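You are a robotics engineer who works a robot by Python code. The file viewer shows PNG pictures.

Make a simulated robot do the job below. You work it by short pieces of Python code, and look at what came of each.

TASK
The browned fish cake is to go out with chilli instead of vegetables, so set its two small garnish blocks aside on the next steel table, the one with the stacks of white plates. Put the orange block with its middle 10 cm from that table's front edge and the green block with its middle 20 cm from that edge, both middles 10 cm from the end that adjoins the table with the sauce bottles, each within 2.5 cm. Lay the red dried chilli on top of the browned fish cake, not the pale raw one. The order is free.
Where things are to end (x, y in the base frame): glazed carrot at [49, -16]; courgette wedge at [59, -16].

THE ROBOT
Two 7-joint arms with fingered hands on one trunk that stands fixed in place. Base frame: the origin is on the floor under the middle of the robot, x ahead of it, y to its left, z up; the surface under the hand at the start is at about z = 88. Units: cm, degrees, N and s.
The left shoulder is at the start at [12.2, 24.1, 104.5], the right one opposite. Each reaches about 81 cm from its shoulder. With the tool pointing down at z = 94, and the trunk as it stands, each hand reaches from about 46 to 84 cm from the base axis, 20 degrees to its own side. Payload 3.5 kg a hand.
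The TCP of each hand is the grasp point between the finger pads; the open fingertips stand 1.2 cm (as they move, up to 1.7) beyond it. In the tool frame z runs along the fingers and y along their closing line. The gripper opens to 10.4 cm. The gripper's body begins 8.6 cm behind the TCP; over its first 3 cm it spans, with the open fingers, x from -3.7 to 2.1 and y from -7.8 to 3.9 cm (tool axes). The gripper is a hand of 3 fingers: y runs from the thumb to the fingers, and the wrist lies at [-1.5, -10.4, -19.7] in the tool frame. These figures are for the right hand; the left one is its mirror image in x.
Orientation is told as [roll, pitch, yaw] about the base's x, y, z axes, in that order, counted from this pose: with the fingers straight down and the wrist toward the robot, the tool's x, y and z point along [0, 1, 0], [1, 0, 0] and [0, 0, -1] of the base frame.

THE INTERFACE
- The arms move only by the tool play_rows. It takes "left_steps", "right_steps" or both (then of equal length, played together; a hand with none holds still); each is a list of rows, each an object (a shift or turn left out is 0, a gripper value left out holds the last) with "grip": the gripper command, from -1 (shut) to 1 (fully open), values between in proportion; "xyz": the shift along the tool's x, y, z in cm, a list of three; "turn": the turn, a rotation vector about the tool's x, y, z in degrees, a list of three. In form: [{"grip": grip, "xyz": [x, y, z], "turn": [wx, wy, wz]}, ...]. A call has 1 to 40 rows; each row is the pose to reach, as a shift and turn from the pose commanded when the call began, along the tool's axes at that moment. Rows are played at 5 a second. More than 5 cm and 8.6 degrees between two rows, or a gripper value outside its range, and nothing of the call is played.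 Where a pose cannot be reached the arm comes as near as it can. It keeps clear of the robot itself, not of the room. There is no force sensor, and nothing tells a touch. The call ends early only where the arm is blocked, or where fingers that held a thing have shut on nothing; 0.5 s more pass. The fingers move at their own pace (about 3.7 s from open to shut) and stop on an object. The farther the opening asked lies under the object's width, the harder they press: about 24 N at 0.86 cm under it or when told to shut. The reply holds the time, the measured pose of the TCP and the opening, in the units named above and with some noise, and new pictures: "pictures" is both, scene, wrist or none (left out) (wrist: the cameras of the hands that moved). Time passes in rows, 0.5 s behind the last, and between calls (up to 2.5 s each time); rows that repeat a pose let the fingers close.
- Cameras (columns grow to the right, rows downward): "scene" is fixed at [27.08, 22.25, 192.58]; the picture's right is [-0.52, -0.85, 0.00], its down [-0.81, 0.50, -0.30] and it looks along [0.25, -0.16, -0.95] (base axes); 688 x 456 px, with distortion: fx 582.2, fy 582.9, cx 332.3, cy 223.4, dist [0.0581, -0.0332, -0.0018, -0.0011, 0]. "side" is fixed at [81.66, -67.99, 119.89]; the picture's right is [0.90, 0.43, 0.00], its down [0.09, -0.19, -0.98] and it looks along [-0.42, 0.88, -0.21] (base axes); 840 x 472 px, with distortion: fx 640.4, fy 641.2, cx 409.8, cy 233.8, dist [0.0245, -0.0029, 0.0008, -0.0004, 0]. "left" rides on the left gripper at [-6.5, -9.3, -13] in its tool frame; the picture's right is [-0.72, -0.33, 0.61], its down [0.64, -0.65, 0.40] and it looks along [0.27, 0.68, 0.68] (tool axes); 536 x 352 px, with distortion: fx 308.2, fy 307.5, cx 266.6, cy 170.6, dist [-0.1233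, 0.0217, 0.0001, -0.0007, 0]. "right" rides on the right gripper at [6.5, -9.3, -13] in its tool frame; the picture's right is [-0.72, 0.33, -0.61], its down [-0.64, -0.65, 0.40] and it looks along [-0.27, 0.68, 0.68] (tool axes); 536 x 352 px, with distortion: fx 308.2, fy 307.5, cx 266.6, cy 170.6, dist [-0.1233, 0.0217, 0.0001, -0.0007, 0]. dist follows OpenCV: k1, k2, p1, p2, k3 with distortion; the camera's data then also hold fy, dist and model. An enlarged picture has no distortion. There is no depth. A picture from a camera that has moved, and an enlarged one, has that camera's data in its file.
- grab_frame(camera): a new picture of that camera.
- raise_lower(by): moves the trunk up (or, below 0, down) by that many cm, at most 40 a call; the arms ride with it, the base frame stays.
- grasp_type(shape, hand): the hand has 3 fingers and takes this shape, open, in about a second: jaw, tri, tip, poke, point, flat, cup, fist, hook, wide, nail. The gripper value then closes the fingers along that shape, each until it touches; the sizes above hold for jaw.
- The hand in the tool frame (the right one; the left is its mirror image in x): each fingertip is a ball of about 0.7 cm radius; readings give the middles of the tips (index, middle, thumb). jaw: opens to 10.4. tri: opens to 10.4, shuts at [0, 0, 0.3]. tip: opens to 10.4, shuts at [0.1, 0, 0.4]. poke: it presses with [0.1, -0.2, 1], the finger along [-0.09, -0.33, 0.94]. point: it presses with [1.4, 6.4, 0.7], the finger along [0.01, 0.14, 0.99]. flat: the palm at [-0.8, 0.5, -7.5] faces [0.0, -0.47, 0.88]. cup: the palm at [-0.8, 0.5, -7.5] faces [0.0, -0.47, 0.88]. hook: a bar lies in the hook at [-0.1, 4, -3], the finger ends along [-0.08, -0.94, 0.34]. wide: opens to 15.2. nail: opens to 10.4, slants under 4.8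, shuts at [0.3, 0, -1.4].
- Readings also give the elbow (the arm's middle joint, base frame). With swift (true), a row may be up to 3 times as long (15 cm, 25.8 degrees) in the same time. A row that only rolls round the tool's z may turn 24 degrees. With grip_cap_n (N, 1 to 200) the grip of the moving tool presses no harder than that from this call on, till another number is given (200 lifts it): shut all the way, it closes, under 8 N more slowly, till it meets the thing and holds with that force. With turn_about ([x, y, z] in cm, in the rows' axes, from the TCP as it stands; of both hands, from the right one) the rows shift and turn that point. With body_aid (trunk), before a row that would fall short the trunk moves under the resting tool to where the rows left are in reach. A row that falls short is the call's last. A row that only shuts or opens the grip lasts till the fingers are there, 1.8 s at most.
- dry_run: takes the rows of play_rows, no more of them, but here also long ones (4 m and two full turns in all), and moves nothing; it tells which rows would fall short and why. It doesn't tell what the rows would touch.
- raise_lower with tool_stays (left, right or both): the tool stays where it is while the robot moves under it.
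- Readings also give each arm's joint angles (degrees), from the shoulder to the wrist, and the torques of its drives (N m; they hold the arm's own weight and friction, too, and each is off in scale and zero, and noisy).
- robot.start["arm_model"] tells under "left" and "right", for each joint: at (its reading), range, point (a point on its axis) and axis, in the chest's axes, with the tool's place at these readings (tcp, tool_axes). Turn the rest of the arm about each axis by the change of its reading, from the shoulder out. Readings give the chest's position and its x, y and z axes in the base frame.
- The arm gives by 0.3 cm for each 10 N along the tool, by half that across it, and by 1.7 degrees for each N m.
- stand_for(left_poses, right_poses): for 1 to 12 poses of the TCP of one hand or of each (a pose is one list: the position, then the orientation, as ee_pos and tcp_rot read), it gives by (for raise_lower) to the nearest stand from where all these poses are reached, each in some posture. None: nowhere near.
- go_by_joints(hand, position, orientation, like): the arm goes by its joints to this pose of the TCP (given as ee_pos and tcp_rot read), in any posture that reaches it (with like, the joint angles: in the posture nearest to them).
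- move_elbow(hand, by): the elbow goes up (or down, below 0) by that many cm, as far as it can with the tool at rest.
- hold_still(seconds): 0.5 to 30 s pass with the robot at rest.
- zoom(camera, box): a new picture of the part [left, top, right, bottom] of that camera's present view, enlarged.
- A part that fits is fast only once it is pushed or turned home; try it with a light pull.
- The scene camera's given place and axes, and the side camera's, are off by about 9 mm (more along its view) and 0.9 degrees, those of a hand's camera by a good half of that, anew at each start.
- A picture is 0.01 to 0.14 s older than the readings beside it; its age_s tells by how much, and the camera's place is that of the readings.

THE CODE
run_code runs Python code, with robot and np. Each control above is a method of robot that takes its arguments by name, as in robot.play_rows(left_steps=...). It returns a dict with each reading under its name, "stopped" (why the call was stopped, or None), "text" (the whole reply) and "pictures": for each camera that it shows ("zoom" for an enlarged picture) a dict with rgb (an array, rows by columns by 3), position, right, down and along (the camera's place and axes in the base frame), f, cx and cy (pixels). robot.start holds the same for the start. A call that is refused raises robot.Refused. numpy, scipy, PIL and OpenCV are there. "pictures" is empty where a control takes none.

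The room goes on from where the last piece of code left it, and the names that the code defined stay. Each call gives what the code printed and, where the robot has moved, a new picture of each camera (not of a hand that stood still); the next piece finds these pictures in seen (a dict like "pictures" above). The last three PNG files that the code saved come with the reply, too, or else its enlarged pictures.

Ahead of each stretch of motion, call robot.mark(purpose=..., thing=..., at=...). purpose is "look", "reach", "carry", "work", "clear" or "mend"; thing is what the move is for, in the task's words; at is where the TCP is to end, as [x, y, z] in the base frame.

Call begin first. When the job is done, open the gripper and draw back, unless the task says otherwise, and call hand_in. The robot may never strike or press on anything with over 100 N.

Request:
begin()

```text
The code runs in /workdir/runs/start0.
time: 0.0
left_ee_pos: [50.16, 30.54, 117.68]
left_tcp_rot: [0.0, -0.1, 0.0]
left_width: 10.37
left_shape: jaw
left_fingertips: [[-0.57, 5.79, 0.32], [1.1, 5.88, 0.35], [0.0, -5.93, 0.16]]
left_joint angles: [134.1, 51.4, -57.7, 94.3, 85.5, -115.2, 40.2]
left_joint torques: [8.96, -3.19, 3.34, -1.4, -0.26, 0.47, 0.01]
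left_elbow: [29.94, 46.21, 115.46]
right_ee_pos: [54.47, -15.85, 113.46]
right_tcp_rot: [0.0, 0.1, 0.0]
right_width: 10.36
right_shape: jaw
right_fingertips: [[0.54, 5.74, 0.28], [-1.15, 5.92, 0.47], [-0.01, -5.88, 0.18]]
right_joint angles: [124.7, 30.1, -55.5, 95.0, 74.4, -115.2, 56.4]
right_joint torques: [12.52, -0.79, 3.89, -0.41, -0.48, 0.47, 0.07]
right_elbow: [37.58, -37.02, 114.61]
trunk travel left (down, up): [-14.4, 61.0]
chest position: [10.29, 0.1, 104.98]
chest axes: [[0.9586, 0.0, -0.2847], [0.0, 1.0, 0.0], [0.2847, 0.0, 0.9586]]
at 0 s; pictures: scene, right, left, side
```

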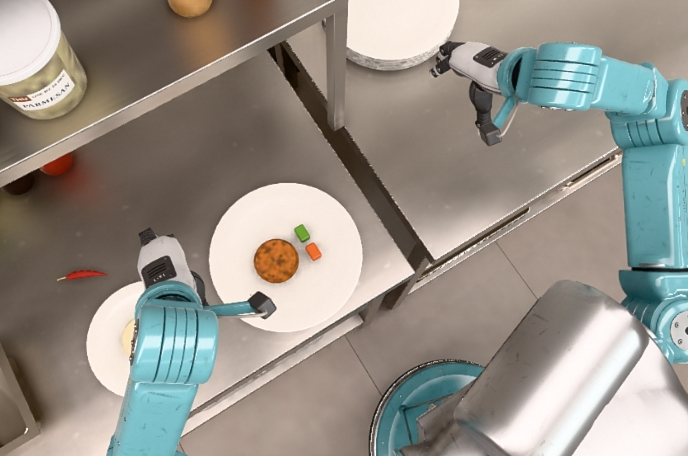

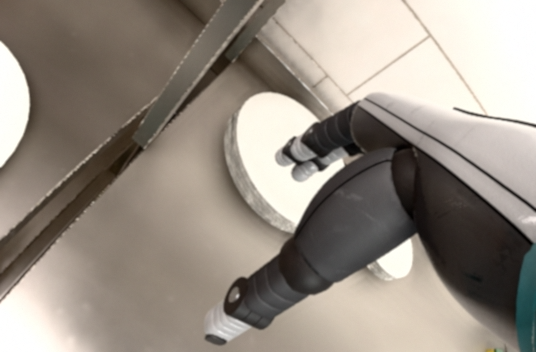

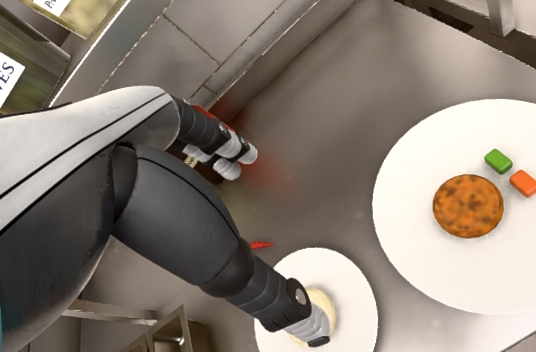

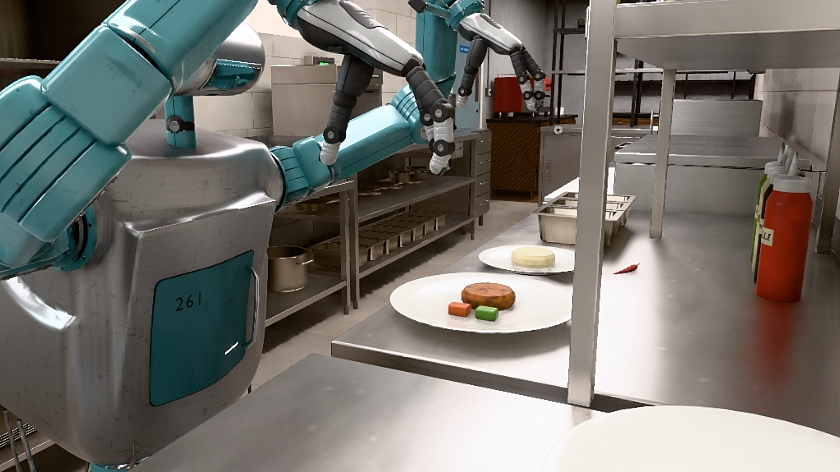

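```python
import numpy as np, cv2, json
from PIL import Image
print(robot.start.keys())
print(robot.start['arm_model'])
for k,p in robot.start['pictures'].items():
    print(k,{a:b for a,b in p.items() if a!='rgb'})
z1=robot.zoom(camera='scene',box=[240,200,355,300])
z2=robot.zoom(camera='side',box=[420,260,560,340])
z3=robot.zoom(camera='scene',box=[35,235,150,315])
for i,z in enumerate([z1,z2,z3]):
    p=z['pictures']['zoom'];print({a:b for a,b in p.items() if a!='rgb'},p['rgb'].shape)
    Image.fromarray(p['rgb']).save(f'z{i}.png')
```

```text
dict_keys(['stopped', 'text', 'time', 'left_ee_pos', 'left_tcp_rot', 'left_width', 'left_shape', 'left_fingertips', 'left_joint angles', 'left_joint torques', 'left_elbow', 'right_ee_pos', 'right_tcp_rot', 'right_width', 'right_shape', 'right_fingertips', 'right_joint angles', 'right_joint torques', 'right_elbow', 'trunk travel left (down, up)', 'chest position', 'chest axes', 'pictures', 'arm_model'])
{'left': {'at': [134.07, 51.43, -57.67, 94.29, 85.51, -115.17, 40.17], 'range': [[-66.0, 170.0], [-23.0, 147.0], [-147.0, 147.0], [2.0, 144.0], [-164.0, 164.0], [-115.0, 115.0], [-172.0, 172.0]], 'point': [[2.0, 17.35, 0.0], [2.0, 24.05, 0.0], [6.05, 31.13, 3.92], [15.8, 46.12, 15.5], [17.72, 43.05, 24.13], [19.03, 31.99, 39.45], [23.45, 31.99, 36.18]], 'axis': [[0.0, -1.0, 0.0], [-0.6956, 0.0, 0.7184], [-0.4479, -0.7819, -0.4336], [0.8882, -0.3334, -0.3162], [-0.0689, 0.5838, -0.809], [-0.3833, -0.7641, -0.5188], [-0.8043, 0.0, 0.5942]], 'slides': [False, False, False, False, False, False, False], 'tcp': [34.65, 30.48, 23.51], 'tool_axes': [[0.0, 1.0, -0.0001], [0.9586, 0.0, 0.2848], [0.2848, -0.0001, -0.9586]]}, 'right': {'at': [124.67, 30.15, -55.5, 95.05, 74.43, -115.17, 56.38], 'range': [[-66.0, 170.0], [-23.0, 147.0], [-147.0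, 147.0], [2.0, 144.0], [-164.0, 164.0], [-115.0, 115.0], [-172.0, 172.0]], 'point': [[2.0, -17.35, 0.0], [2.0, -24.05, 0.0], [8.44, -28.6, 4.45], [23.5, -37.15, 16.85], [25.15, -31.69, 24.27], [24.3, -17.42, 36.68], [28.73, -17.42, 33.41]], 'axis': [[0.0, -1.0, 0.0], [0.5688, 0.0, -0.8225], [0.7112, -0.5023, 0.4919], [-0.7028, -0.4898, 0.5159], [-0.0444, 0.754, 0.6553], [0.4953, -0.553, 0.6699], [0.8041, 0.0001, -0.5945]], 'slides': [False, False, False, False, False, False, False], 'tcp': [39.93, -15.91, 20.74], 'tool_axes': [[-0.0005, 1.0, -0.0006], [0.9587, 0.0007, 0.2845], [0.2845, -0.0004, -0.9587]]}}
scene {'position': array([ 27.08,  22.25, 192.58]), 'right': array([-0.5234, -0.8521,  0.    ]), 'down': array([-0.8132,  0.4996, -0.2986]), 'along': array([ 0.2544, -0.1563, -0.9544]), 'f': 582.2, 'cx': 332.3, 'cy': 223.4, 'fy': 582.9, 'dist': array([ 0.0581, -0.0332, -0.0018, -0.0011,  0.    ]), 'model': 'radial', 'age_s': 0.047}
right {'position': array([ 45.11,  -9.35, 126.47]), 'right': array([ 0.3276, -0.718 ,  0.6141]), 'down': array([-0.6507, -0.6428, -0.4044]), 'along': array([ 0.6851, -0.2672, -0.6777]), 'f': 308.2, 'cx': 266.6, 'cy': 170.6, 'fy': 307.5, 'dist': array([-1.233e-01,  2.170e-02,  1.000e-04, -7.000e-04,  0.000e+00]), 'model': 'radial', 'age_s': 0.045}
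left {'position': array([ 40.76,  24.04, 130.83]), 'right': array([-0.3264, -0.7205, -0.6119]), 'down': array([-0.6524,  0.6401, -0.4057]), 'along': array([ 0.684 ,  0.2667, -0.679 ]), 'f': 308.2, 'cx': 266.6, 'cy': 170.6, 'fy': 307.5, 'dist': array([-1.233e-01,  2.170e-02,  1.000e-04, -7.000e-04,  0.000e+00]), 'model': 'radial', 'age_s': 0.019}
side {'position': array([ 81.66, -67.99, 119.89]), 'right': array([0.9043, 0.4268, 0.    ]), 'down': array([ 0.0888, -0.1881, -0.9781]), 'along': array([-0.4175,  0.8845, -0.208 ]), 'f': 640.4, 'cx': 409.8, 'cy': 233.8, 'fy': 641.2, 'dist': array([ 0.0245, -0.0029,  0.0008, -0.0004,  0.    ]), 'model': 'radial', 'age_s': 0.035}
{'position': array([ 27.08,  22.25, 192.58]), 'right': array([-0.5234, -0.8521,  0.    ]), 'down': array([-0.8132,  0.4996, -0.2986]), 'along': array([ 0.2544, -0.1563, -0.9544]), 'f': 2637.7, 'cx': 501.2, 'cy': 105.6, 'age_s': 0.047} (452, 688, 3)
{'position': array([ 81.66, -67.99, 119.89]), 'right': array([0.9043, 0.4268, 0.    ]), 'down': array([ 0.0888, -0.1881, -0.9781]), 'along': array([-0.4175,  0.8845, -0.208 ]), 'f': 3805.6, 'cx': -56.3, 'cy': -155.4, 'age_s': 0.035} (475, 840, 3)
{'position': array([ 27.08,  22.25, 192.58]), 'right': array([-0.5234, -0.8521,  0.    ]), 'down': array([-0.8132,  0.4996, -0.2986]), 'along': array([ 0.2544, -0.1563, -0.9544]), 'f': 3314.1, 'cx': 1693.5, 'cy': -66.0, 'age_s': 0.047} (452, 688, 3)
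at 0 s; pictures: z0.png, z1.png, z2.png
```

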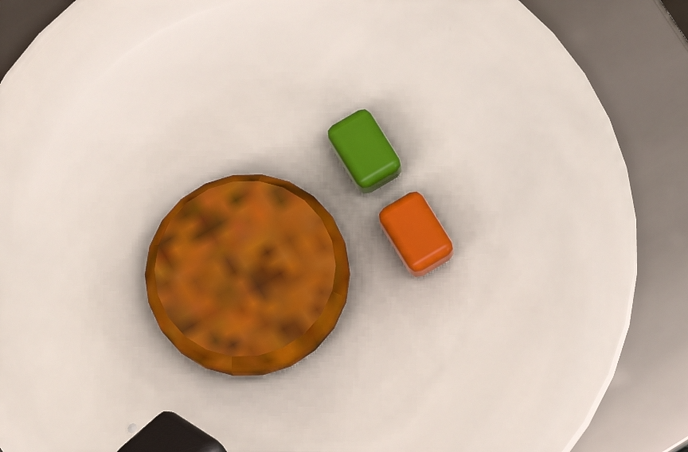

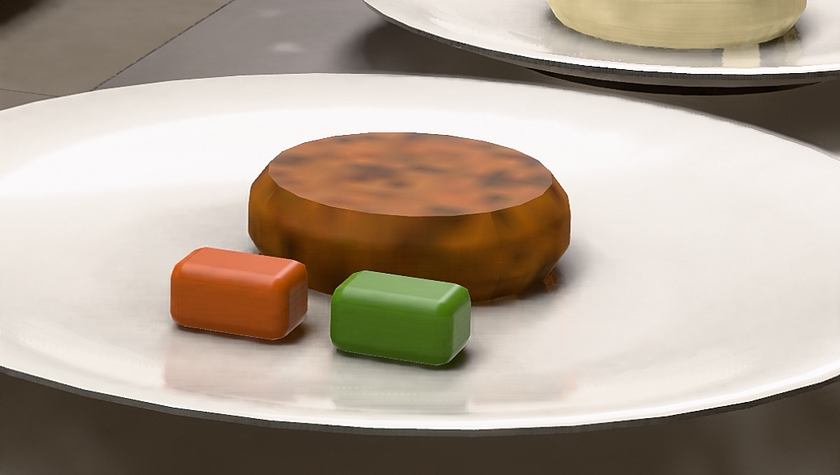

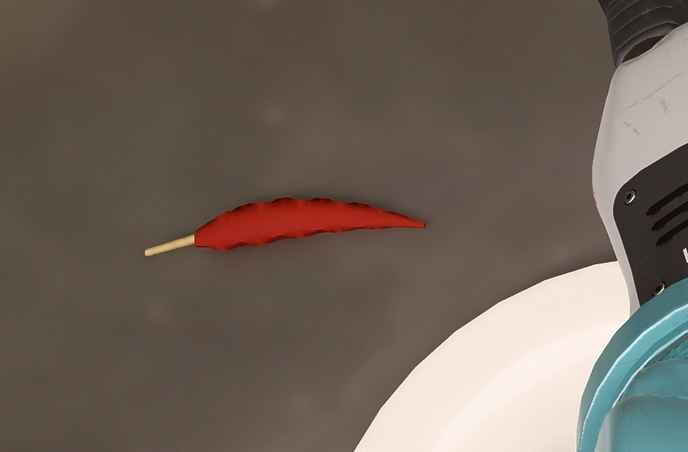

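```python
def ray(p,u,v):
    fx=p['f'];fy=p.get('fy',fx)
    if 'dist' in p:
        K=np.array([[fx,0,p['cx']],[0,fy,p['cy']],[0,0,1.]])
        x,y=cv2.undistortPoints(np.array([[[u,v]]],float),K,np.array(p['dist']))[0,0]
    else: x,y=(u-p['cx'])/fx,(v-p['cy'])/fy
    d=x*np.array(p['right'])+y*np.array(p['down'])+np.array(p['along'])
    return np.array(p['position'],float),d/np.linalg.norm(d)
def onz(p,u,v,z):
    o,d=ray(p,u,v);return o+d*(z-o[2])/d[2]
def tri(*rs):
    A=np.zeros((3,3));b=np.zeros(3)
    for o,d in rs:
        M=np.eye(3)-np.outer(d,d);A+=M;b+=M@o
    X=np.linalg.solve(A,b)
    return X.round(2),[round(float(np.linalg.norm(np.cross(X-o,d))),2) for o,d in rs]
def proj(p,X):
    X=np.atleast_2d(np.array(X,float))-p['position']
    c=np.stack([X@p['right'],X@p['down'],X@p['along']],1)
    fx=p['f'];fy=p.get('fy',fx)
    K=np.array([[fx,0,p['cx']],[0,fy,p['cy']],[0,0,1.]])
    return cv2.projectPoints(c,np.zeros(3),np.zeros(3),K,np.array(p.get('dist',np.zeros(5)),float))[0][:,0]
S=robot.start['pictures']
Z1,Z2,Z3=[z['pictures']['zoom'] for z in (z1,z2,z3)]
print('green top',tri(ray(Z1,364,148),ray(Z2,404,283)), tri(ray(Z1,364,148),ray(S['left'],499,159)), tri(ray(Z2,404,283),ray(S['left'],499,159)))
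print('orange top',tri(ray(Z1,416,231),ray(Z2,243,260)), tri(ray(Z1,416,231),ray(S['left'],525,182)))
print('cake top',tri(ray(Z1,246,268),ray(Z2,410,173)), tri(ray(Z1,246,268),ray(S['left'],470,203)))
def zm(cam,box,name):
    p=robot.zoom(camera=cam,box=box)['pictures']['zoom'];Image.fromarray(p['rgb']).save(name+'.png');return p
Z4=zm('side',[570,230,710,310],'a')
Z5=zm('scene',[360,210,500,310],'b')
Z6=zm('side',[280,300,460,400],'c')
```

```text
green top (array([55.51, 11.44, 91.95]), [0.27, 0.27]) (array([56.72, 11.12, 88.12]), [0.43, 0.43]) (array([55.61, 12.35, 91.76]), [0.12, 0.12])
orange top (array([51.54, 11.45, 91.93]), [0.3, 0.3]) (array([53.03, 10.78, 86.11]), [0.37, 0.37])
cake top (array([53.52, 17.9 , 92.53]), [0.23, 0.23]) (array([54.6 , 17.78, 88.43]), [0.26, 0.26])
at 0 s; pictures: a.png, b.png, c.png
```

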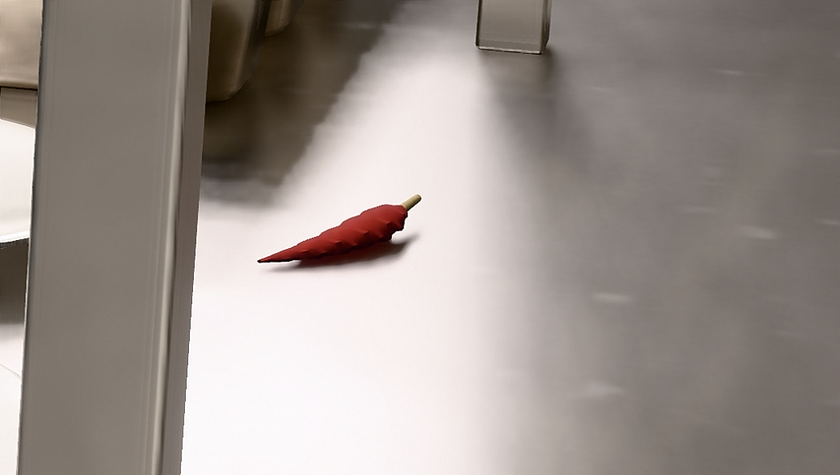

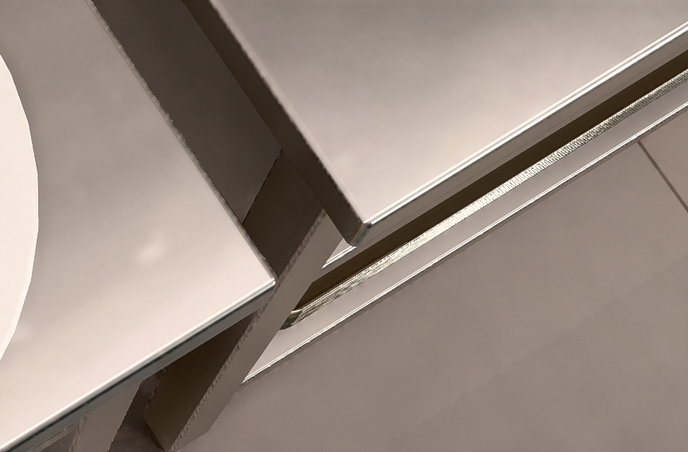

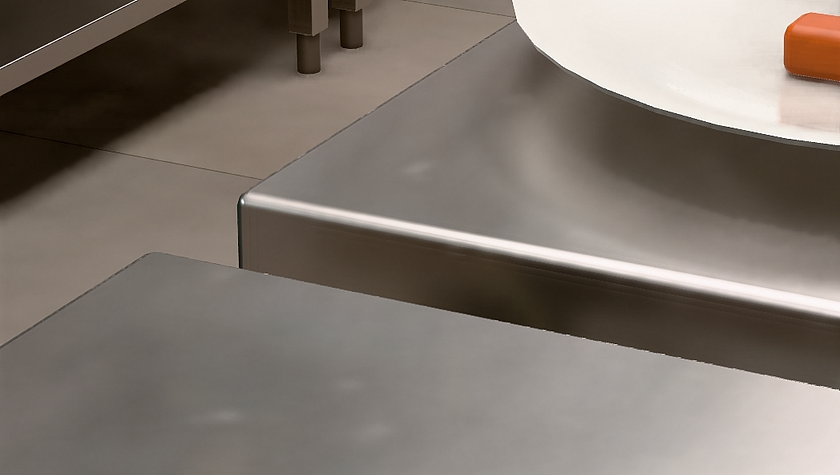

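```python
print('cornerL',tri(ray(Z5,277,282),ray(Z6,243,195)))
print('cornerR',tri(ray(Z5,364,225),ray(Z6,149,252)))
print('chilli tip',tri(ray(Z3,426,226),ray(Z4,258,261)))
print('stem tip',tri(ray(Z3,146,253),ray(Z4,420,197)))
print('stem base',tri(ray(Z3,195,240),ray(Z4,404,208)))
sc=S['scene'];sd=S['side']
for z in (88,89.5):
  print(z)
  for n,uv in dict(cR=(435,260),fR=(615,148),eR=(345,128),eR2=(287,42),cL=(415,273),fL=(190,410),eL=(270,52),post=(336,129),plC=(286,257),pl1=(209,257),pl2=(363,257),stack=(390,70),pl21=(87,340),pl22=(130,283)).items():
    print(n,onz(sc,*uv,z).round(1))
print('post',onz(sd,581,405,88),onz(sd,581,405,89))
print('bottle',onz(sd,778,299,88))
ZL=zm('left',[400,110,536,250],'a')
ZL2=zm('left',[200,200,400,352],'b')
Image.fromarray(S['scene']['rgb']).resize((1376,912),Image.LANCZOS).save('c.png')
```

```text
cornerL (array([39.21, -2.32, 89.4 ]), [0.41, 0.41])
cornerR (array([39.21, -6.68, 89.37]), [0.28, 0.28])
chilli tip (array([67.39, 44.7 , 89.72]), [0.14, 0.14])
stem tip (array([71.04, 52.46, 90.22]), [0.16, 0.16])
stem base (array([70.69, 51.01, 90.17]), [0.21, 0.21])
88
cR [39.  -7.3 88. ]
fR [ 39.3 -49.6  88. ]
eR [70.5 -7.4 88. ]
eR2 [93.3 -7.5 88. ]
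cL [38.9 -2.8 88. ]
fL [39.3 43.1 88. ]
eL [93.1 -3.3 88. ]
post [71.2 -5.7 88. ]
plC [53.9 15.8 88. ]
pl1 [61.3 27.9 88. ]
pl2 [46.4  3.7 88. ]
stack [ 76.7 -22.   88. ]
pl21 [59.2 53.  88. ]
pl22 [64.5 42.2 88. ]
89.5
cR [38.9 -6.9 89.5]
fR [ 39.1 -48.5  89.5]
eR [69.8 -6.9 89.5]
eR2 [92.4 -7.  89.5]
cL [38.8 -2.4 89.5]
fL [39.1 42.8 89.5]
eL [92.1 -2.9 89.5]
post [70.6 -5.3 89.5]
plC [53.5 15.9 89.5]
pl1 [60.8 27.8 89.5]
pl2 [46.2  4.  89.5]
stack [ 76.  -21.4  89.5]
pl21 [58.7 52.5 89.5]
pl22 [63.9 42.  89.5]
post [71.23938637 -3.39293381 88.        ] [71.56615381 -5.41855521 89.        ]
bottle [92.85349702 47.43393633 88.        ]
at 0 s; pictures: a.png, b.png, c.png
```

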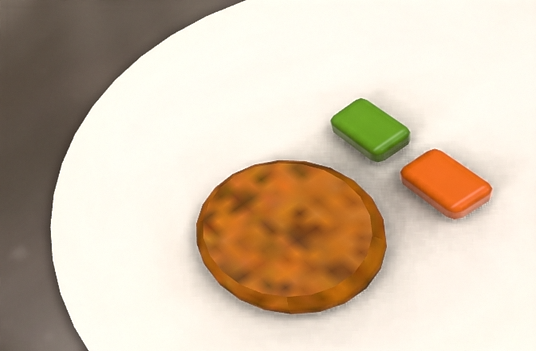

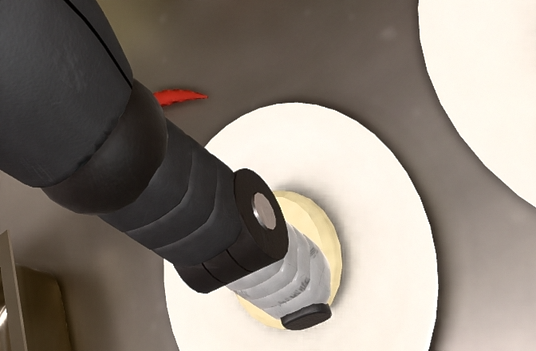

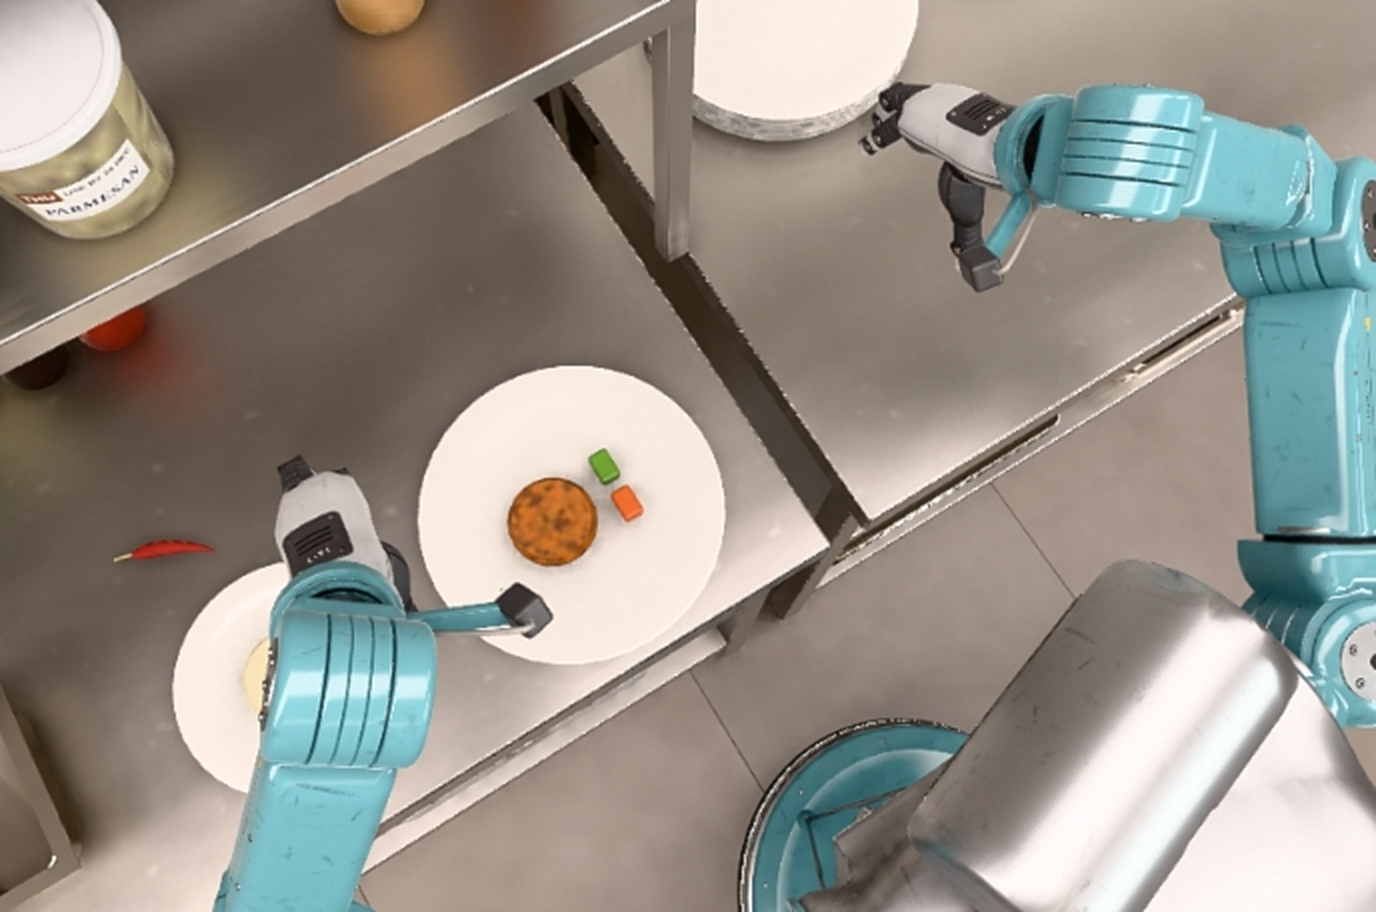

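```python
from scipy.spatial.transform import Rotation as Rot
R0=np.array([[0,1,0],[1,0,0],[0,0,-1.]]).T
def Rof(rpy): return Rot.from_euler('xyz',rpy,degrees=True).as_matrix()@R0
def tips(r,h):
    return np.array(r[h+'_ee_pos'])+np.array(r[h+'_fingertips'])@Rof(r[h+'_tcp_rot']).T
def draw(p,pts,name,rad=0.7):
    im=np.ascontiguousarray(p['rgb'].copy())
    for X in pts:
        u=proj(p,X)[0];d=(np.array(X)-p['position'])@p['along']
        if d>0 and abs(u).max()<5000:
            cv2.circle(im,(int(round(u[0])),int(round(u[1]))),max(1,int(p['f']*rad/d)),(0,255,0),1);print(name,u.round(1))
    Image.fromarray(im).save(name+'.png')
st=robot.start
ZA=zm('side',[310,100,470,190],'a');draw(ZA,tips(st,'right'),'a')
ZB=zm('side',[430,50,570,130],'b');draw(ZB,tips(st,'left'),'b')
ZC=zm('scene',[410,35,550,150],'c');draw(ZC,tips(st,'right'),'c')
```

```text
a [706.1 393.3]
a [677.2 416.3]
a [103.6 357.8]
b [606.1 380.4]
b [626.  380.1]
b [187.  369.9]
c [138.3 176.4]
c [170.5 155.7]
c [324.7 399.2]
at 0 s; pictures: a.png, b.png, c.png
```

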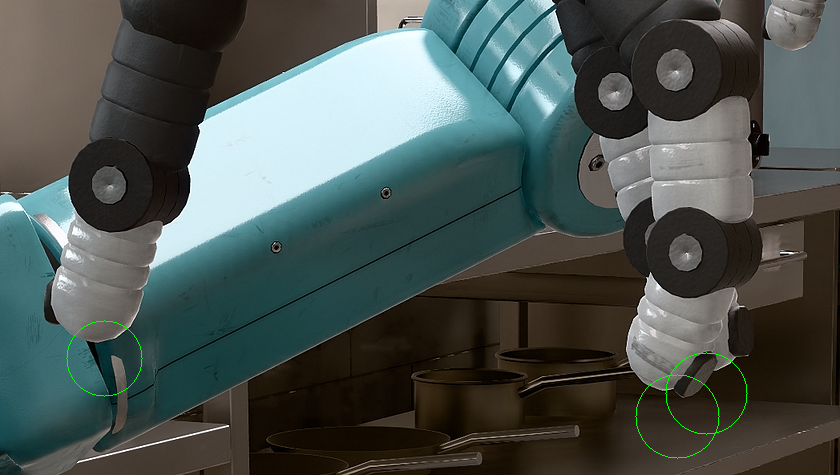

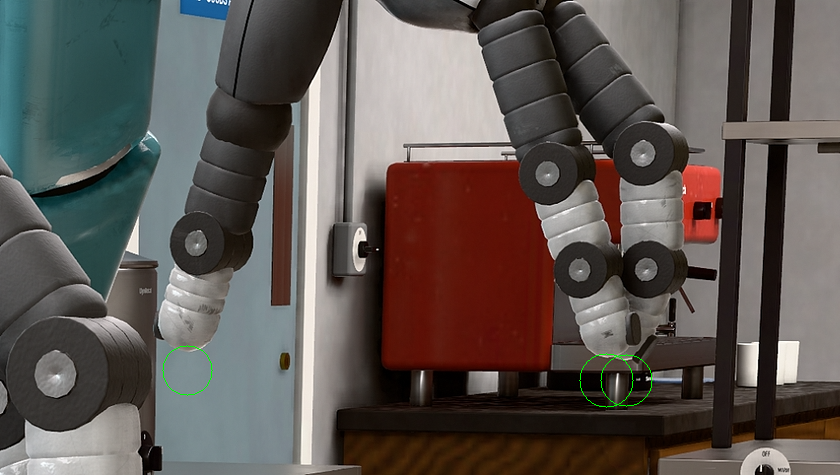

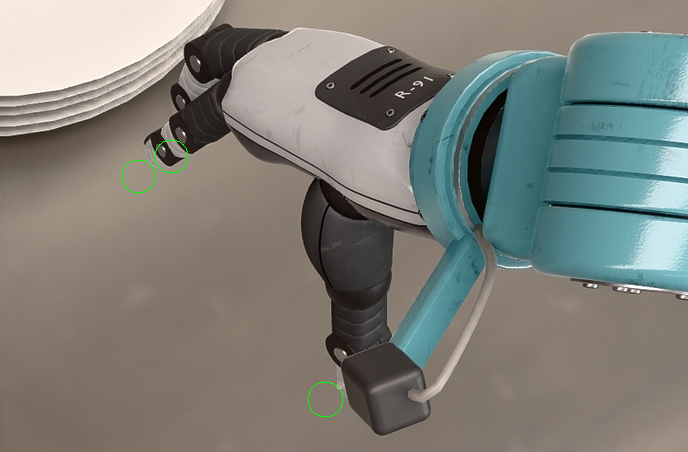

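```python
ZD=zm('right',[170,110,370,352],'a');draw(ZD,tips(st,'right'),'a')
ZE=zm('left',[170,110,370,352],'b');draw(ZE,tips(st,'left'),'b')
ZF=zm('right',[0,30,240,330],'c')
```

```text
a [284.   72.7]
a [305.9  93.6]
a [188.6 320.7]
b [242.6  72.1]
b [219.3  92.4]
b [337.9 320.6]
at 0 s; pictures: a.png, b.png, c.png
```

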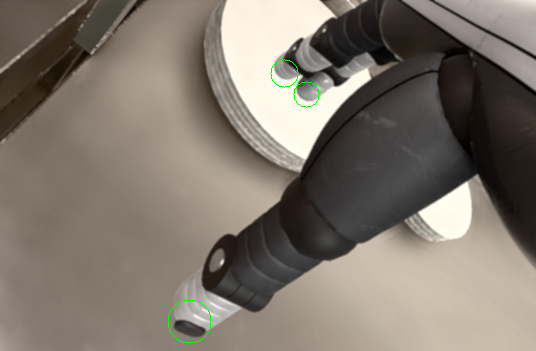

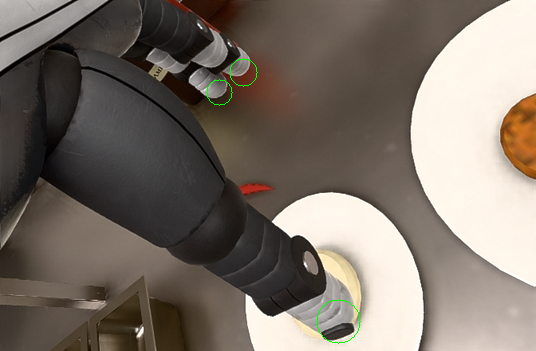

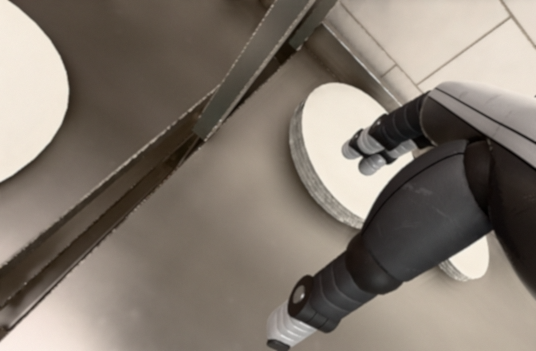

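```python
from scipy.optimize import least_squares
CAMS=['scene','side','left','right']
CAL={c:np.zeros(6) for c in CAMS}
def corr(p,c,cal=None):
    v=(CAL if cal is None else cal)[c]
    A=np.stack([p['right'],p['down'],p['along']],1)
    B=A@Rot.from_rotvec(np.radians(v[3:])).as_matrix()
    q=dict(p);q['position']=p['position']+A@v[:3];q['right'],q['down'],q['along']=B.T
    return q
OBS=[] # cam,pic,uv,point(name or xyz),sigma cm
def ob(c,p,uv,pt,s=0.08): OBS.append((c,p,uv,pt,s))
tr,tl=tips(st,'right'),tips(st,'left')
ob('side',ZA,(97,303),tr[2],.15);ob('side',ZA,(668,358),tr[1],.15)
ob('side',ZB,(187,324),tl[2],.15);ob('side',ZB,(605,332),tl[0],.15)
ob('scene',ZC,(160,152),tr[0],.25);ob('scene',ZC,(352,378),tr[2],.3)
ob('right',ZD,(287,67),tr[0],.12);ob('right',ZD,(309,88),tr[1],.12);ob('right',ZD,(191,314),tr[2],.12)
ob('left',ZE,(238,66),tl[0],.12);ob('left',ZE,(215,87),tl[1],.12);ob('left',ZE,(334,314),tl[2],.12)
for n,a,b,c in [('green',(364,148),(404,283),(371,125)),('orange',(416,231),(243,260),(447,179)),('cake',(246,268),(410,173),(290,229))]:
    ob('scene',Z1,a,n);ob('side',Z2,b,n);ob('left',ZL,c,n)
ob('scene',Z5,(277,282),'cL',.15);ob('side',Z6,(243,195),'cL',.15)
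ob('scene',Z5,(364,225),'cR',.15);ob('side',Z6,(149,252),'cR',.15)
ob('scene',Z3,(426,226),'ctip');ob('side',Z4,(258,261),'ctip');ob('left',ZL2,(207,96),'ctip',.12)
ob('scene',Z3,(146,253),'stem');ob('side',Z4,(420,197),'stem')
ob('scene',Z3,(195,240),'cbase');ob('side',Z4,(404,208),'cbase')
def BA(verbose=True):
    names=sorted({o[3] for o in OBS if isinstance(o[3],str)})
    x0=np.concatenate([np.zeros(24)]+[tri(*[ray(corr(o[1],o[0]),*o[2]) for o in OBS if isinstance(o[3],str) and o[3]==n])[0] for n in names])
    sig=np.array([.45,.45,.8,.55,.55,.55]*2+[.25,.25,.4,.33,.33,.33]*2)
    def f(x):
        cal={c:x[6*i:6*i+6] for i,c in enumerate(CAMS)}
        r=[x[:24]/sig]
        for c,p,uv,pt,s in OBS:
            X=x[24+3*names.index(pt):][:3] if isinstance(pt,str) else pt
            q=corr(p,c,cal);d=(X-q['position'])@q['along']
            r.append((proj(q,X)[0]-uv)*d/q['f']/s)
        return np.concatenate(r)
    s=least_squares(f,x0)
    cov=np.linalg.inv(s.jac.T@s.jac);sd_=np.sqrt(np.diag(cov))
    for i,c in enumerate(CAMS): CAL[c]=s.x[6*i:6*i+6]
    P={n:s.x[24+3*i:27+3*i] for i,n in enumerate(names)}
    if verbose:
        for c in CAMS: print(c,CAL[c].round(2))
        for i,n in enumerate(names): print(n,P[n].round(2),sd_[24+3*i:27+3*i].round(2))
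        print('res',s.fun[24:].round(1))
    return P
P=BA()
q1=corr(Z1,'scene');q2=corr(Z2,'side')
zt=P['green'][2]
for n,cs in dict(g=[(326,128),(365,107),(403,165),(364,189)],o=[(377,211),(416,189),(455,248),(416,273)]).items():
    c=np.array([onz(q1,*u,zt-.2) for u in cs]);print(n,c.round(2),np.linalg.norm(c-np.roll(c,1,0),axis=1).round(2))
print('cake diam',np.linalg.norm(onz(q1,146,275,90.5)-onz(q1,349,275,90.5)))
def ony(p,u,v,y):
    o,d=ray(p,u,v);return o+d*(y-o[1])/d[1]
print('green bottom',ony(q2,390,359,P['green'][1]-.9),'orange bottom',ony(q2,228,334,P['orange'][1]-.9))
qs=corr(sd,'side')
print('shelf',ony(qs,615,38,-5),ony(qs,615,4,-5), 'post',onz(qs,581,405,88))
```

```text
scene [-0.18  0.2   1.3  -0.14 -0.38  0.09]
side [ 0.06  0.52 -0.15 -0.44  0.02 -0.2 ]
left [ 0.09  0.17  0.07 -0.25  0.24 -0.06]
right [-0.09  0.21  0.09 -0.13 -0.08 -0.01]
cL [39.35 -1.73 87.92] [0.18 0.21 0.27]
cR [39.34 -6.1  87.89] [0.18 0.21 0.27]
cake [53.69 18.52 91.15] [0.13 0.16 0.18]
cbase [71.07 51.85 88.76] [0.2  0.3  0.24]
ctip [67.75 45.5  88.33] [0.19 0.25 0.22]
green [55.74 12.16 90.57] [0.14 0.16 0.18]
orange [51.77 12.15 90.54] [0.13 0.16 0.18]
stem [71.42 53.31 88.81] [0.21 0.3  0.25]
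res [ 0.5 -0.   0.5  0.3 -0.2 -0.2 -0.1  0.3  0.5  0.6  0.2  0.4 -0.2  0.2
 -0.2  0.2  0.2  0.   0.4  0.3  0.2  0.  -0.3 -0.1 -0.8 -0.2 -0.2  0.1
  0.5 -0.1 -1.  -0.4 -0.2  0.1  0.7  0.1  1.1  0.2 -0.8  0.1 -1.5 -0.4
 -0.3 -0.2 -0.4 -0.   0.6  0.2  0.6  0.   0.4  0.2  0.7 -0.4  0.3  0.6
  0.2  0.2  0.3 -0.1 -0.2 -0.2 -0.3  0.1]
g [[57.26 12.96 90.37]
 [57.2  11.18 90.37]
 [54.33 11.13 90.37]
 [54.29 12.96 90.37]] [2.97 1.78 2.87 1.83]
o [[53.24 12.98 90.37]
 [53.21 11.2  90.37]
 [50.33 11.13 90.37]
 [50.27 12.96 90.37]] [2.97 1.78 2.87 1.83]
cake diam 7.973316267660214
green bottom [55.76351231 11.26267956 89.02097212] orange bottom [51.7812331  11.25332816 89.00646997]
shelf [ 72.63944706  -5.         124.26927876] [ 72.42272357  -5.         127.20555651] post [71.86902928 -5.54521891 88.        ]
at 0 s; pictures: none, as the robot has not moved
```

```python
from scipy.interpolate import PchipInterpolator
CMD={'right':(np.array(st['right_ee_pos'],float),Rof([0,0,0])),'left':(np.array(st['left_ee_pos'],float),Rof([0,0,0]))}
def G(w): return float(np.clip(2*w/10.4-1,-1,1))
def row(h,p,R,g=None):
    p0,Rs=CMD[h]
    r={'xyz':[float(a) for a in Rs.T@(np.array(p)-p0)],'turn':[float(a) for a in np.degrees(Rot.from_matrix(Rs.T@R).as_rotvec())]}
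    if g is not None: r['grip']=float(g)
    return r
def dry(h,poses):
    r=robot.dry_run(**{h+'_steps':[row(h,p,Rof(o)) for p,o in poses]});print(r['text']);return r
r=dry('right',[([51.5,12,96],[0,0,90]),([51.5,12,90],[0,0,90]),([51.5,12,96],[0,0,90]),([49.2,-16,95],[0,0,70]),([49.2,-16,89],[0,0,70]),([49.2,-16,95],[0,0,70]),([56,12,96],[0,0,90]),([56,12,90],[0,0,90]),([56,12,96],[0,0,90]),([59.2,-16,95],[0,0,70]),([59.2,-16,89],[0,0,70])])
print(r.keys())
r=dry('left',[([69.5,49,95],[0,0,-28]),([69.5,49,88.5],[0,0,-28]),([69.5,49,97],[0,0,-28]),([53.7,18.5,97],[0,0,-28]),([53.7,18.5,91.5],[0,0,-28])])
print(robot.stand_for(right_poses=[[51.5,12,90,0,0,90],[56,12,90,0,0,90],[49.2,-16,89,0,0,90],[59.2,-16,89,0,0,90]],left_poses=[[69.5,49,88.5,0,0,-28]]*2+[[53.7,18.5,91.5,0,0,-28]]*2)['text'])
```

```text
every row is in reach
right fingertips at the last pose, as now bent (base frame): [[60.6, -10.4, 88.8], [62.2, -10.9, 88.7], [57.1, -21.6, 88.9]]
dict_keys(['stopped', 'text', 'every row is in reach', 'right fingertips at the last pose, as now bent (base frame)', 'pictures'])
left hand would fall short: row 1, 3 (row 1: the arm is stretched; short by 0.6 cm and 0.0 degrees; another posture of the arm reaches the last pose; with body_aid the robot looks for a place from which the rows are in reach)
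left fingertips at the last pose, as now bent (base frame): [[58.5, 15.2, 91.2], [59.4, 16.6, 91.1], [48.5, 21.2, 91.3]]
by: None
at 0 s; pictures: scene, side
```

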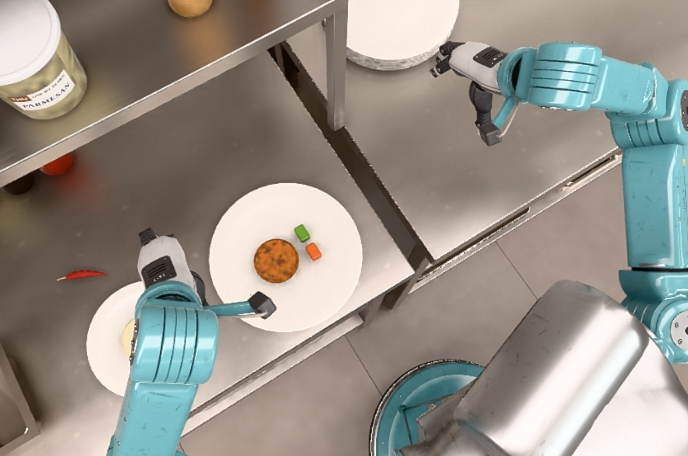

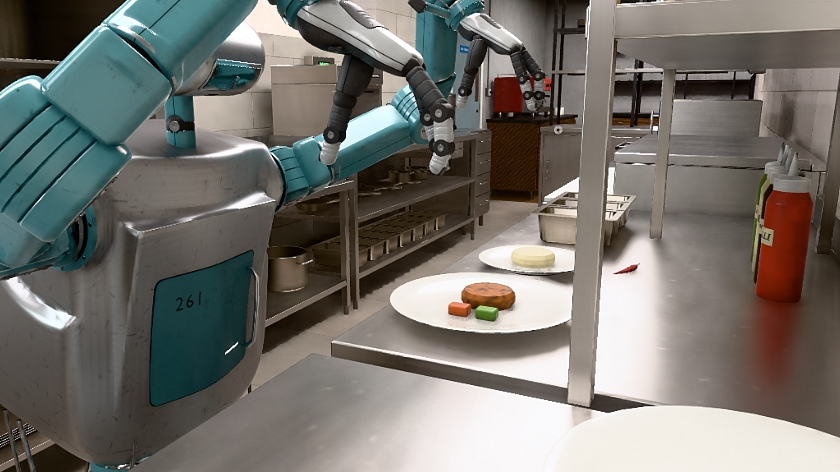

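```python
def ease(n):
    t=np.arange(1,n+1)/n
    return 0.5-0.5*np.cos(np.pi*t)
def bez(pts,s):
    pts=np.array(pts,float)
    from math import comb
    t=np.linspace(0,1,400)[:,None];k=len(pts)-1
    C=sum(comb(k,i)*t**i*(1-t)**(k-i)*pts[i] for i in range(k+1))
    L=np.concatenate([[0],np.cumsum(np.linalg.norm(np.diff(C,axis=0),axis=1))])
    if L[-1]<1e-9: return np.repeat(pts[:1],len(s),0)
    return np.stack([np.interp(s*L[-1],L,C[:,i]) for i in range(3)],1)
def seg(p0,Ra,ctrl,rpy,n,g=None,rs=(0,1)):
    s=ease(n);C=bez([p0]+list(ctrl),s)
    rv=Rot.from_matrix(Rof(rpy)@Ra.T).as_rotvec()
    u=np.clip((np.arange(1,n+1)/n-rs[0])/(rs[1]-rs[0]),0,1);u=0.5-0.5*np.cos(np.pi*u)
    return [(C[i],Rot.from_rotvec(rv*u[i]).as_matrix()@Ra,g) for i in range(n)]
def show(r,h):
    print('t',r['time'],'stopped',r['stopped'])
    for k in ('ee_pos','tcp_rot','width','fingertips','joint angles','joint torques','elbow'): print(' ',k,r[h+'_'+k])
    print('  tips base',tips(r,h).round(2).tolist())
def play(h,path,dryrun=False,**kw):
    global last
    rows=[row(h,*a) for a in path]
    if dryrun:
        print(robot.dry_run(**{h+'_steps':rows})['text']);return
    r=robot.play_rows(**{h+'_steps':rows},**kw)
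    CMD[h]=(np.array(path[-1][0],float),path[-1][1]);last=r
    show(r,h)
    if r['stopped'] or 'short' in r['text']: print(r['text'])
    return r
robot.mark(purpose='reach',thing='orange block (glazed carrot)',at=[51.5,12.0,89.9])
r=robot.grasp_type(shape='tip',hand='right');show(r,'right')
path=seg(*CMD['right'],[[52,8,108],[51.5,11.9,101],[51.5,11.9,94.5]],[0,0,90],19,G(3.0),rs=(0,.92))
r=play('right',path)
```

```text
t 0.9 stopped None
  ee_pos [54.47, -15.85, 113.46]
  tcp_rot [0.0, 0.1, 0.0]
  width 10.29
  fingertips [[0.12, 5.69, 0.31], [-0.97, -0.39, -4.22], [-0.01, -5.88, 0.18]]
  joint angles [124.7, 30.2, -55.5, 95.1, 74.4, -115.2, 56.4]
  joint torques [12.34, -1.01, 3.69, -0.36, -0.47, 0.42, 0.1]
  elbow [37.58, -37.02, 114.61]
  tips base [[60.16, -15.73, 113.14], [54.09, -16.82, 117.68], [48.59, -15.86, 113.29]]
t 5.0 stopped None
  ee_pos [51.42, 11.82, 94.52]
  tcp_rot [0.0, 0.0, 90.1]
  width 2.85
  fingertips [[0.0, 2.14, 0.39], [-0.81, -0.36, -4.73], [-0.03, -2.35, 0.22]]
  joint angles [103.2, 1.7, -65.6, 76.8, 91.4, -77.3, -16.8]
  joint torques [14.3, -0.48, 4.94, 1.71, 0.13, 0.68, 0.11]
  elbow [42.32, -22.33, 103.99]
  tips base [[51.42, 13.96, 94.13], [52.23, 11.46, 99.25], [51.45, 9.47, 94.3]]
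at 5 s; pictures: scene, right, side
```

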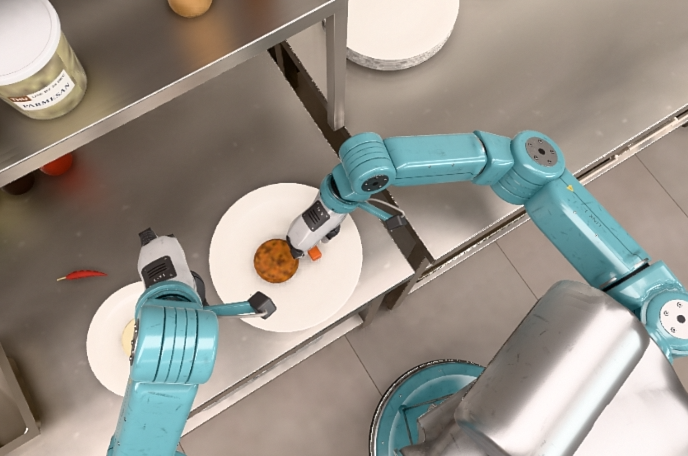

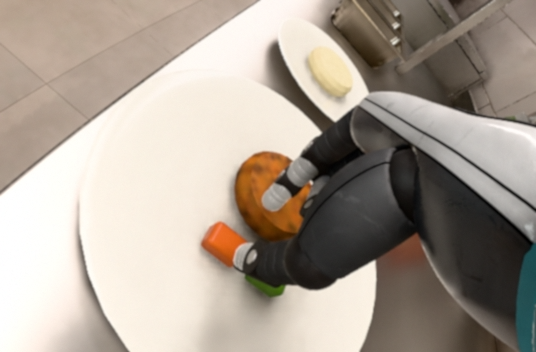

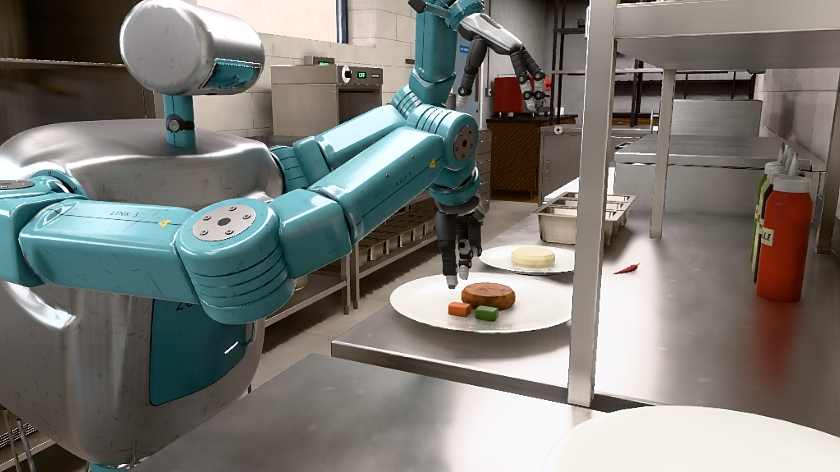

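```python
def box3(c,L,W,H,yaw=0):
    Rz=Rot.from_euler('z',yaw,degrees=True).as_matrix()
    V=np.array([[sx*L/2,sy*W/2,-sz*H] for sx in(-1,1) for sy in(-1,1) for sz in(0,1)])@Rz.T+c
    return [(V[i],V[j]) for i in range(8) for j in range(i) if bin(i^j).count('1')==1]
def draw2(p,cam,pts,lines,name,rad=.75):
    q=corr(p,cam);im=np.ascontiguousarray(p['rgb'].copy())
    for X in pts:
        u=proj(q,X)[0];d=(np.array(X)-q['position'])@q['along']
        cv2.circle(im,(int(round(u[0])),int(round(u[1]))),max(1,int(q['f']*rad/d)),(0,255,0),1);print(name,u.round(1))
    for a,b in lines:
        u=proj(q,[a,b]).round().astype(int);cv2.line(im,tuple(map(int,u[0])),tuple(map(int,u[1])),(0,80,255),1)
    Image.fromarray(im).save(name+'.png')
T1=tips(last,'right')
Ls=box3(P['orange'],3,2,1.6)+box3(P['green'],3,2,1.6)
A1=zm('side',[410,245,550,325],'a');draw2(A1,'side',T1[[0,2]],Ls,'a')
B1=zm('right',[170,140,370,300],'b');draw2(B1,'right',T1[[0,2]],Ls,'b')
C1=zm('scene',[250,205,365,285],'c');draw2(C1,'scene',T1[[0,2]],Ls,'c')
```

```text
a [318.4 181.9]
a [250.3 224.4]
b [272.  132.6]
b [217.7 268.1]
c [325.3 269.6]
c [450.6 192.5]
at 5 s; pictures: a.png, b.png, c.png
```

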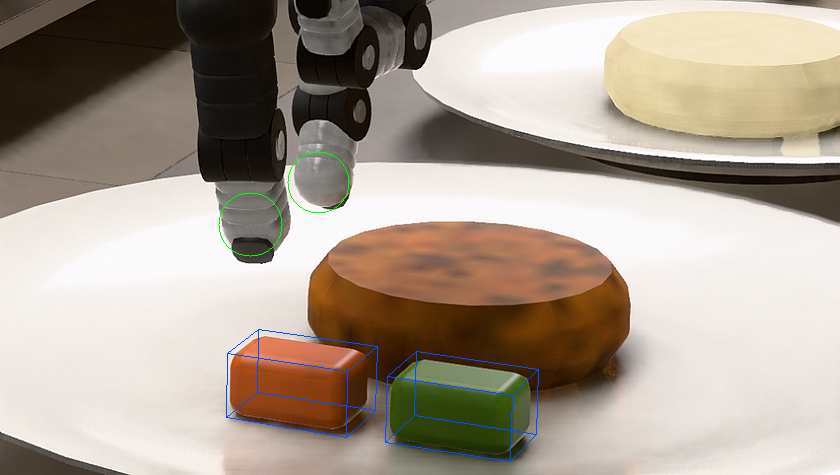

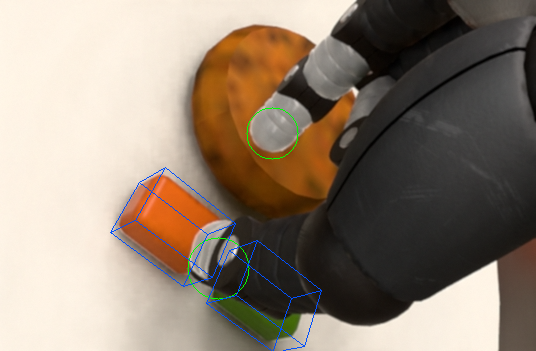

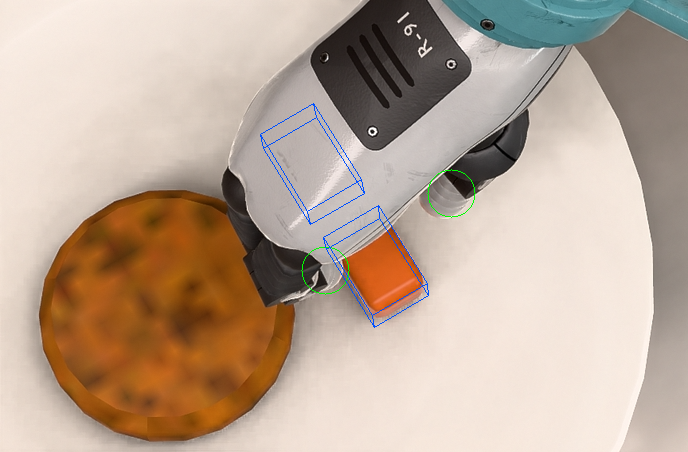

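```python
a,b,c=corr(A1,'side'),corr(B1,'right'),corr(C1,'scene')
print('idx tip',tri(ray(a,321,180),ray(b,273,130)),T1[0])
print('idx knuckle',tri(ray(a,332,113),ray(b,305,97)))
print('thumb tip',tri(ray(a,256,222),ray(b,215,250),ray(c,442,195)),T1[2])
B1b=zm('right',[225,130,345,220],'b')
q2=corr(Z2,'side')
for uv in [(248,197),(248,232),(267,168),(552,180),(570,205),(570,245)]:
    o,d=ray(q2,*uv);t=((P['cake'][:2]-o[:2])@d[:2])/(d[:2]@d[:2]);X=o+t*d;print(uv,X.round(2),np.linalg.norm(X[:2]-P['cake'][:2]).round(2))
ang=np.radians(np.arange(0,361,10))
def circ(c,r,z): 
    V=np.stack([c[0]+r*np.cos(ang),c[1]+r*np.sin(ang),0*ang+z],1);return list(zip(V[:-1],V[1:]))
draw2(B1,'right',[],circ(P['cake'],3.5,91.15)+circ(P['cake'],4,90.5),'a')
draw2(C1,'scene',[],circ(P['cake'],3.5,91.15)+circ(P['cake'],4,90.5),'c')
```

```text
idx tip (array([51.43, 14.07, 94.14]), [0.02, 0.02]) [51.416265   13.95999674 94.13      ]
idx knuckle (array([51.35, 14.67, 95.54]), [0.15, 0.15])
thumb tip (array([51.41,  9.81, 94.25]), [0.05, 0.18, 0.14]) [51.45410148  9.47005594 94.3       ]
(248, 197) [50.01 17.14 90.42] 3.93
(248, 232) [50.03 17.15 89.51] 3.91
(267, 168) [50.43 17.32 91.19] 3.47
(552, 180) [57.1  19.48 91.18] 3.54
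(570, 205) [57.55 19.58 90.57] 4.0
(570, 245) [57.59 19.59 89.54] 4.04
at 5 s; pictures: b.png, a.png, c.png
```

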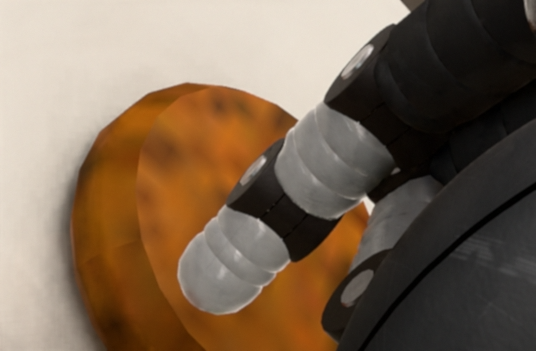

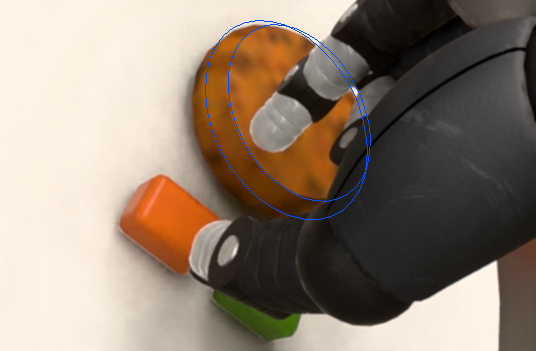

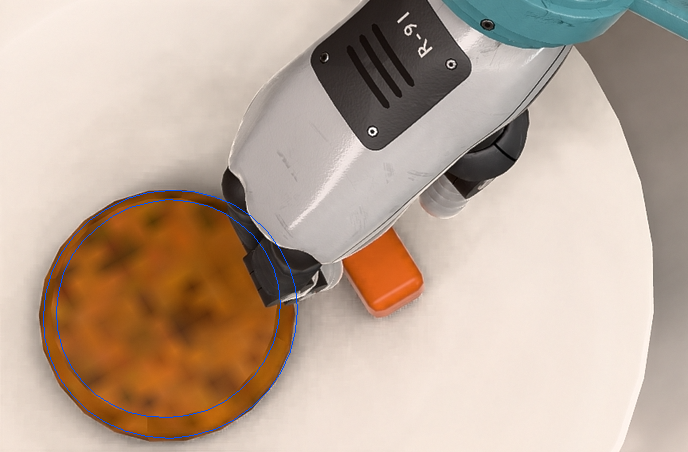

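```python
path=seg(*CMD['right'],[[51.48,11.88,90.28]],[0,0,90],7,G(3.0))
r=play('right',path)
def look(h,sb,hb,cb,Ls=[],idx=[0,2]):
    global A1,B1,C1
    T=tips(last,h)[idx]
    A1=zm('side',sb,'a');draw2(A1,'side',T,Ls,'a')
    B1=zm(h,hb,'b');draw2(B1,h,T,Ls,'b')
    C1=zm('scene',cb,'c');draw2(C1,'scene',T,Ls,'c')
look('right',[410,260,550,340],[190,160,340,290],[250,205,365,285],idx=[])
```

```text
t 6.7 stopped None
  ee_pos [51.51, 11.74, 90.33]
  tcp_rot [0.0, 0.0, 90.1]
  width 2.85
  fingertips [[0.0, 2.14, 0.39], [-0.81, -0.36, -4.73], [-0.03, -2.35, 0.22]]
  joint angles [99.2, 3.4, -68.8, 79.3, 89.1, -73.4, -17.3]
  joint torques [14.26, -0.47, 5.22, 2.14, 0.14, 0.66, 0.09]
  elbow [42.35, -22.89, 101.45]
  tips base [[51.51, 13.88, 89.94], [52.32, 11.38, 95.06], [51.54, 9.39, 90.11]]
at 7 s; pictures: scene, right, side, a.png, b.png, c.png
```

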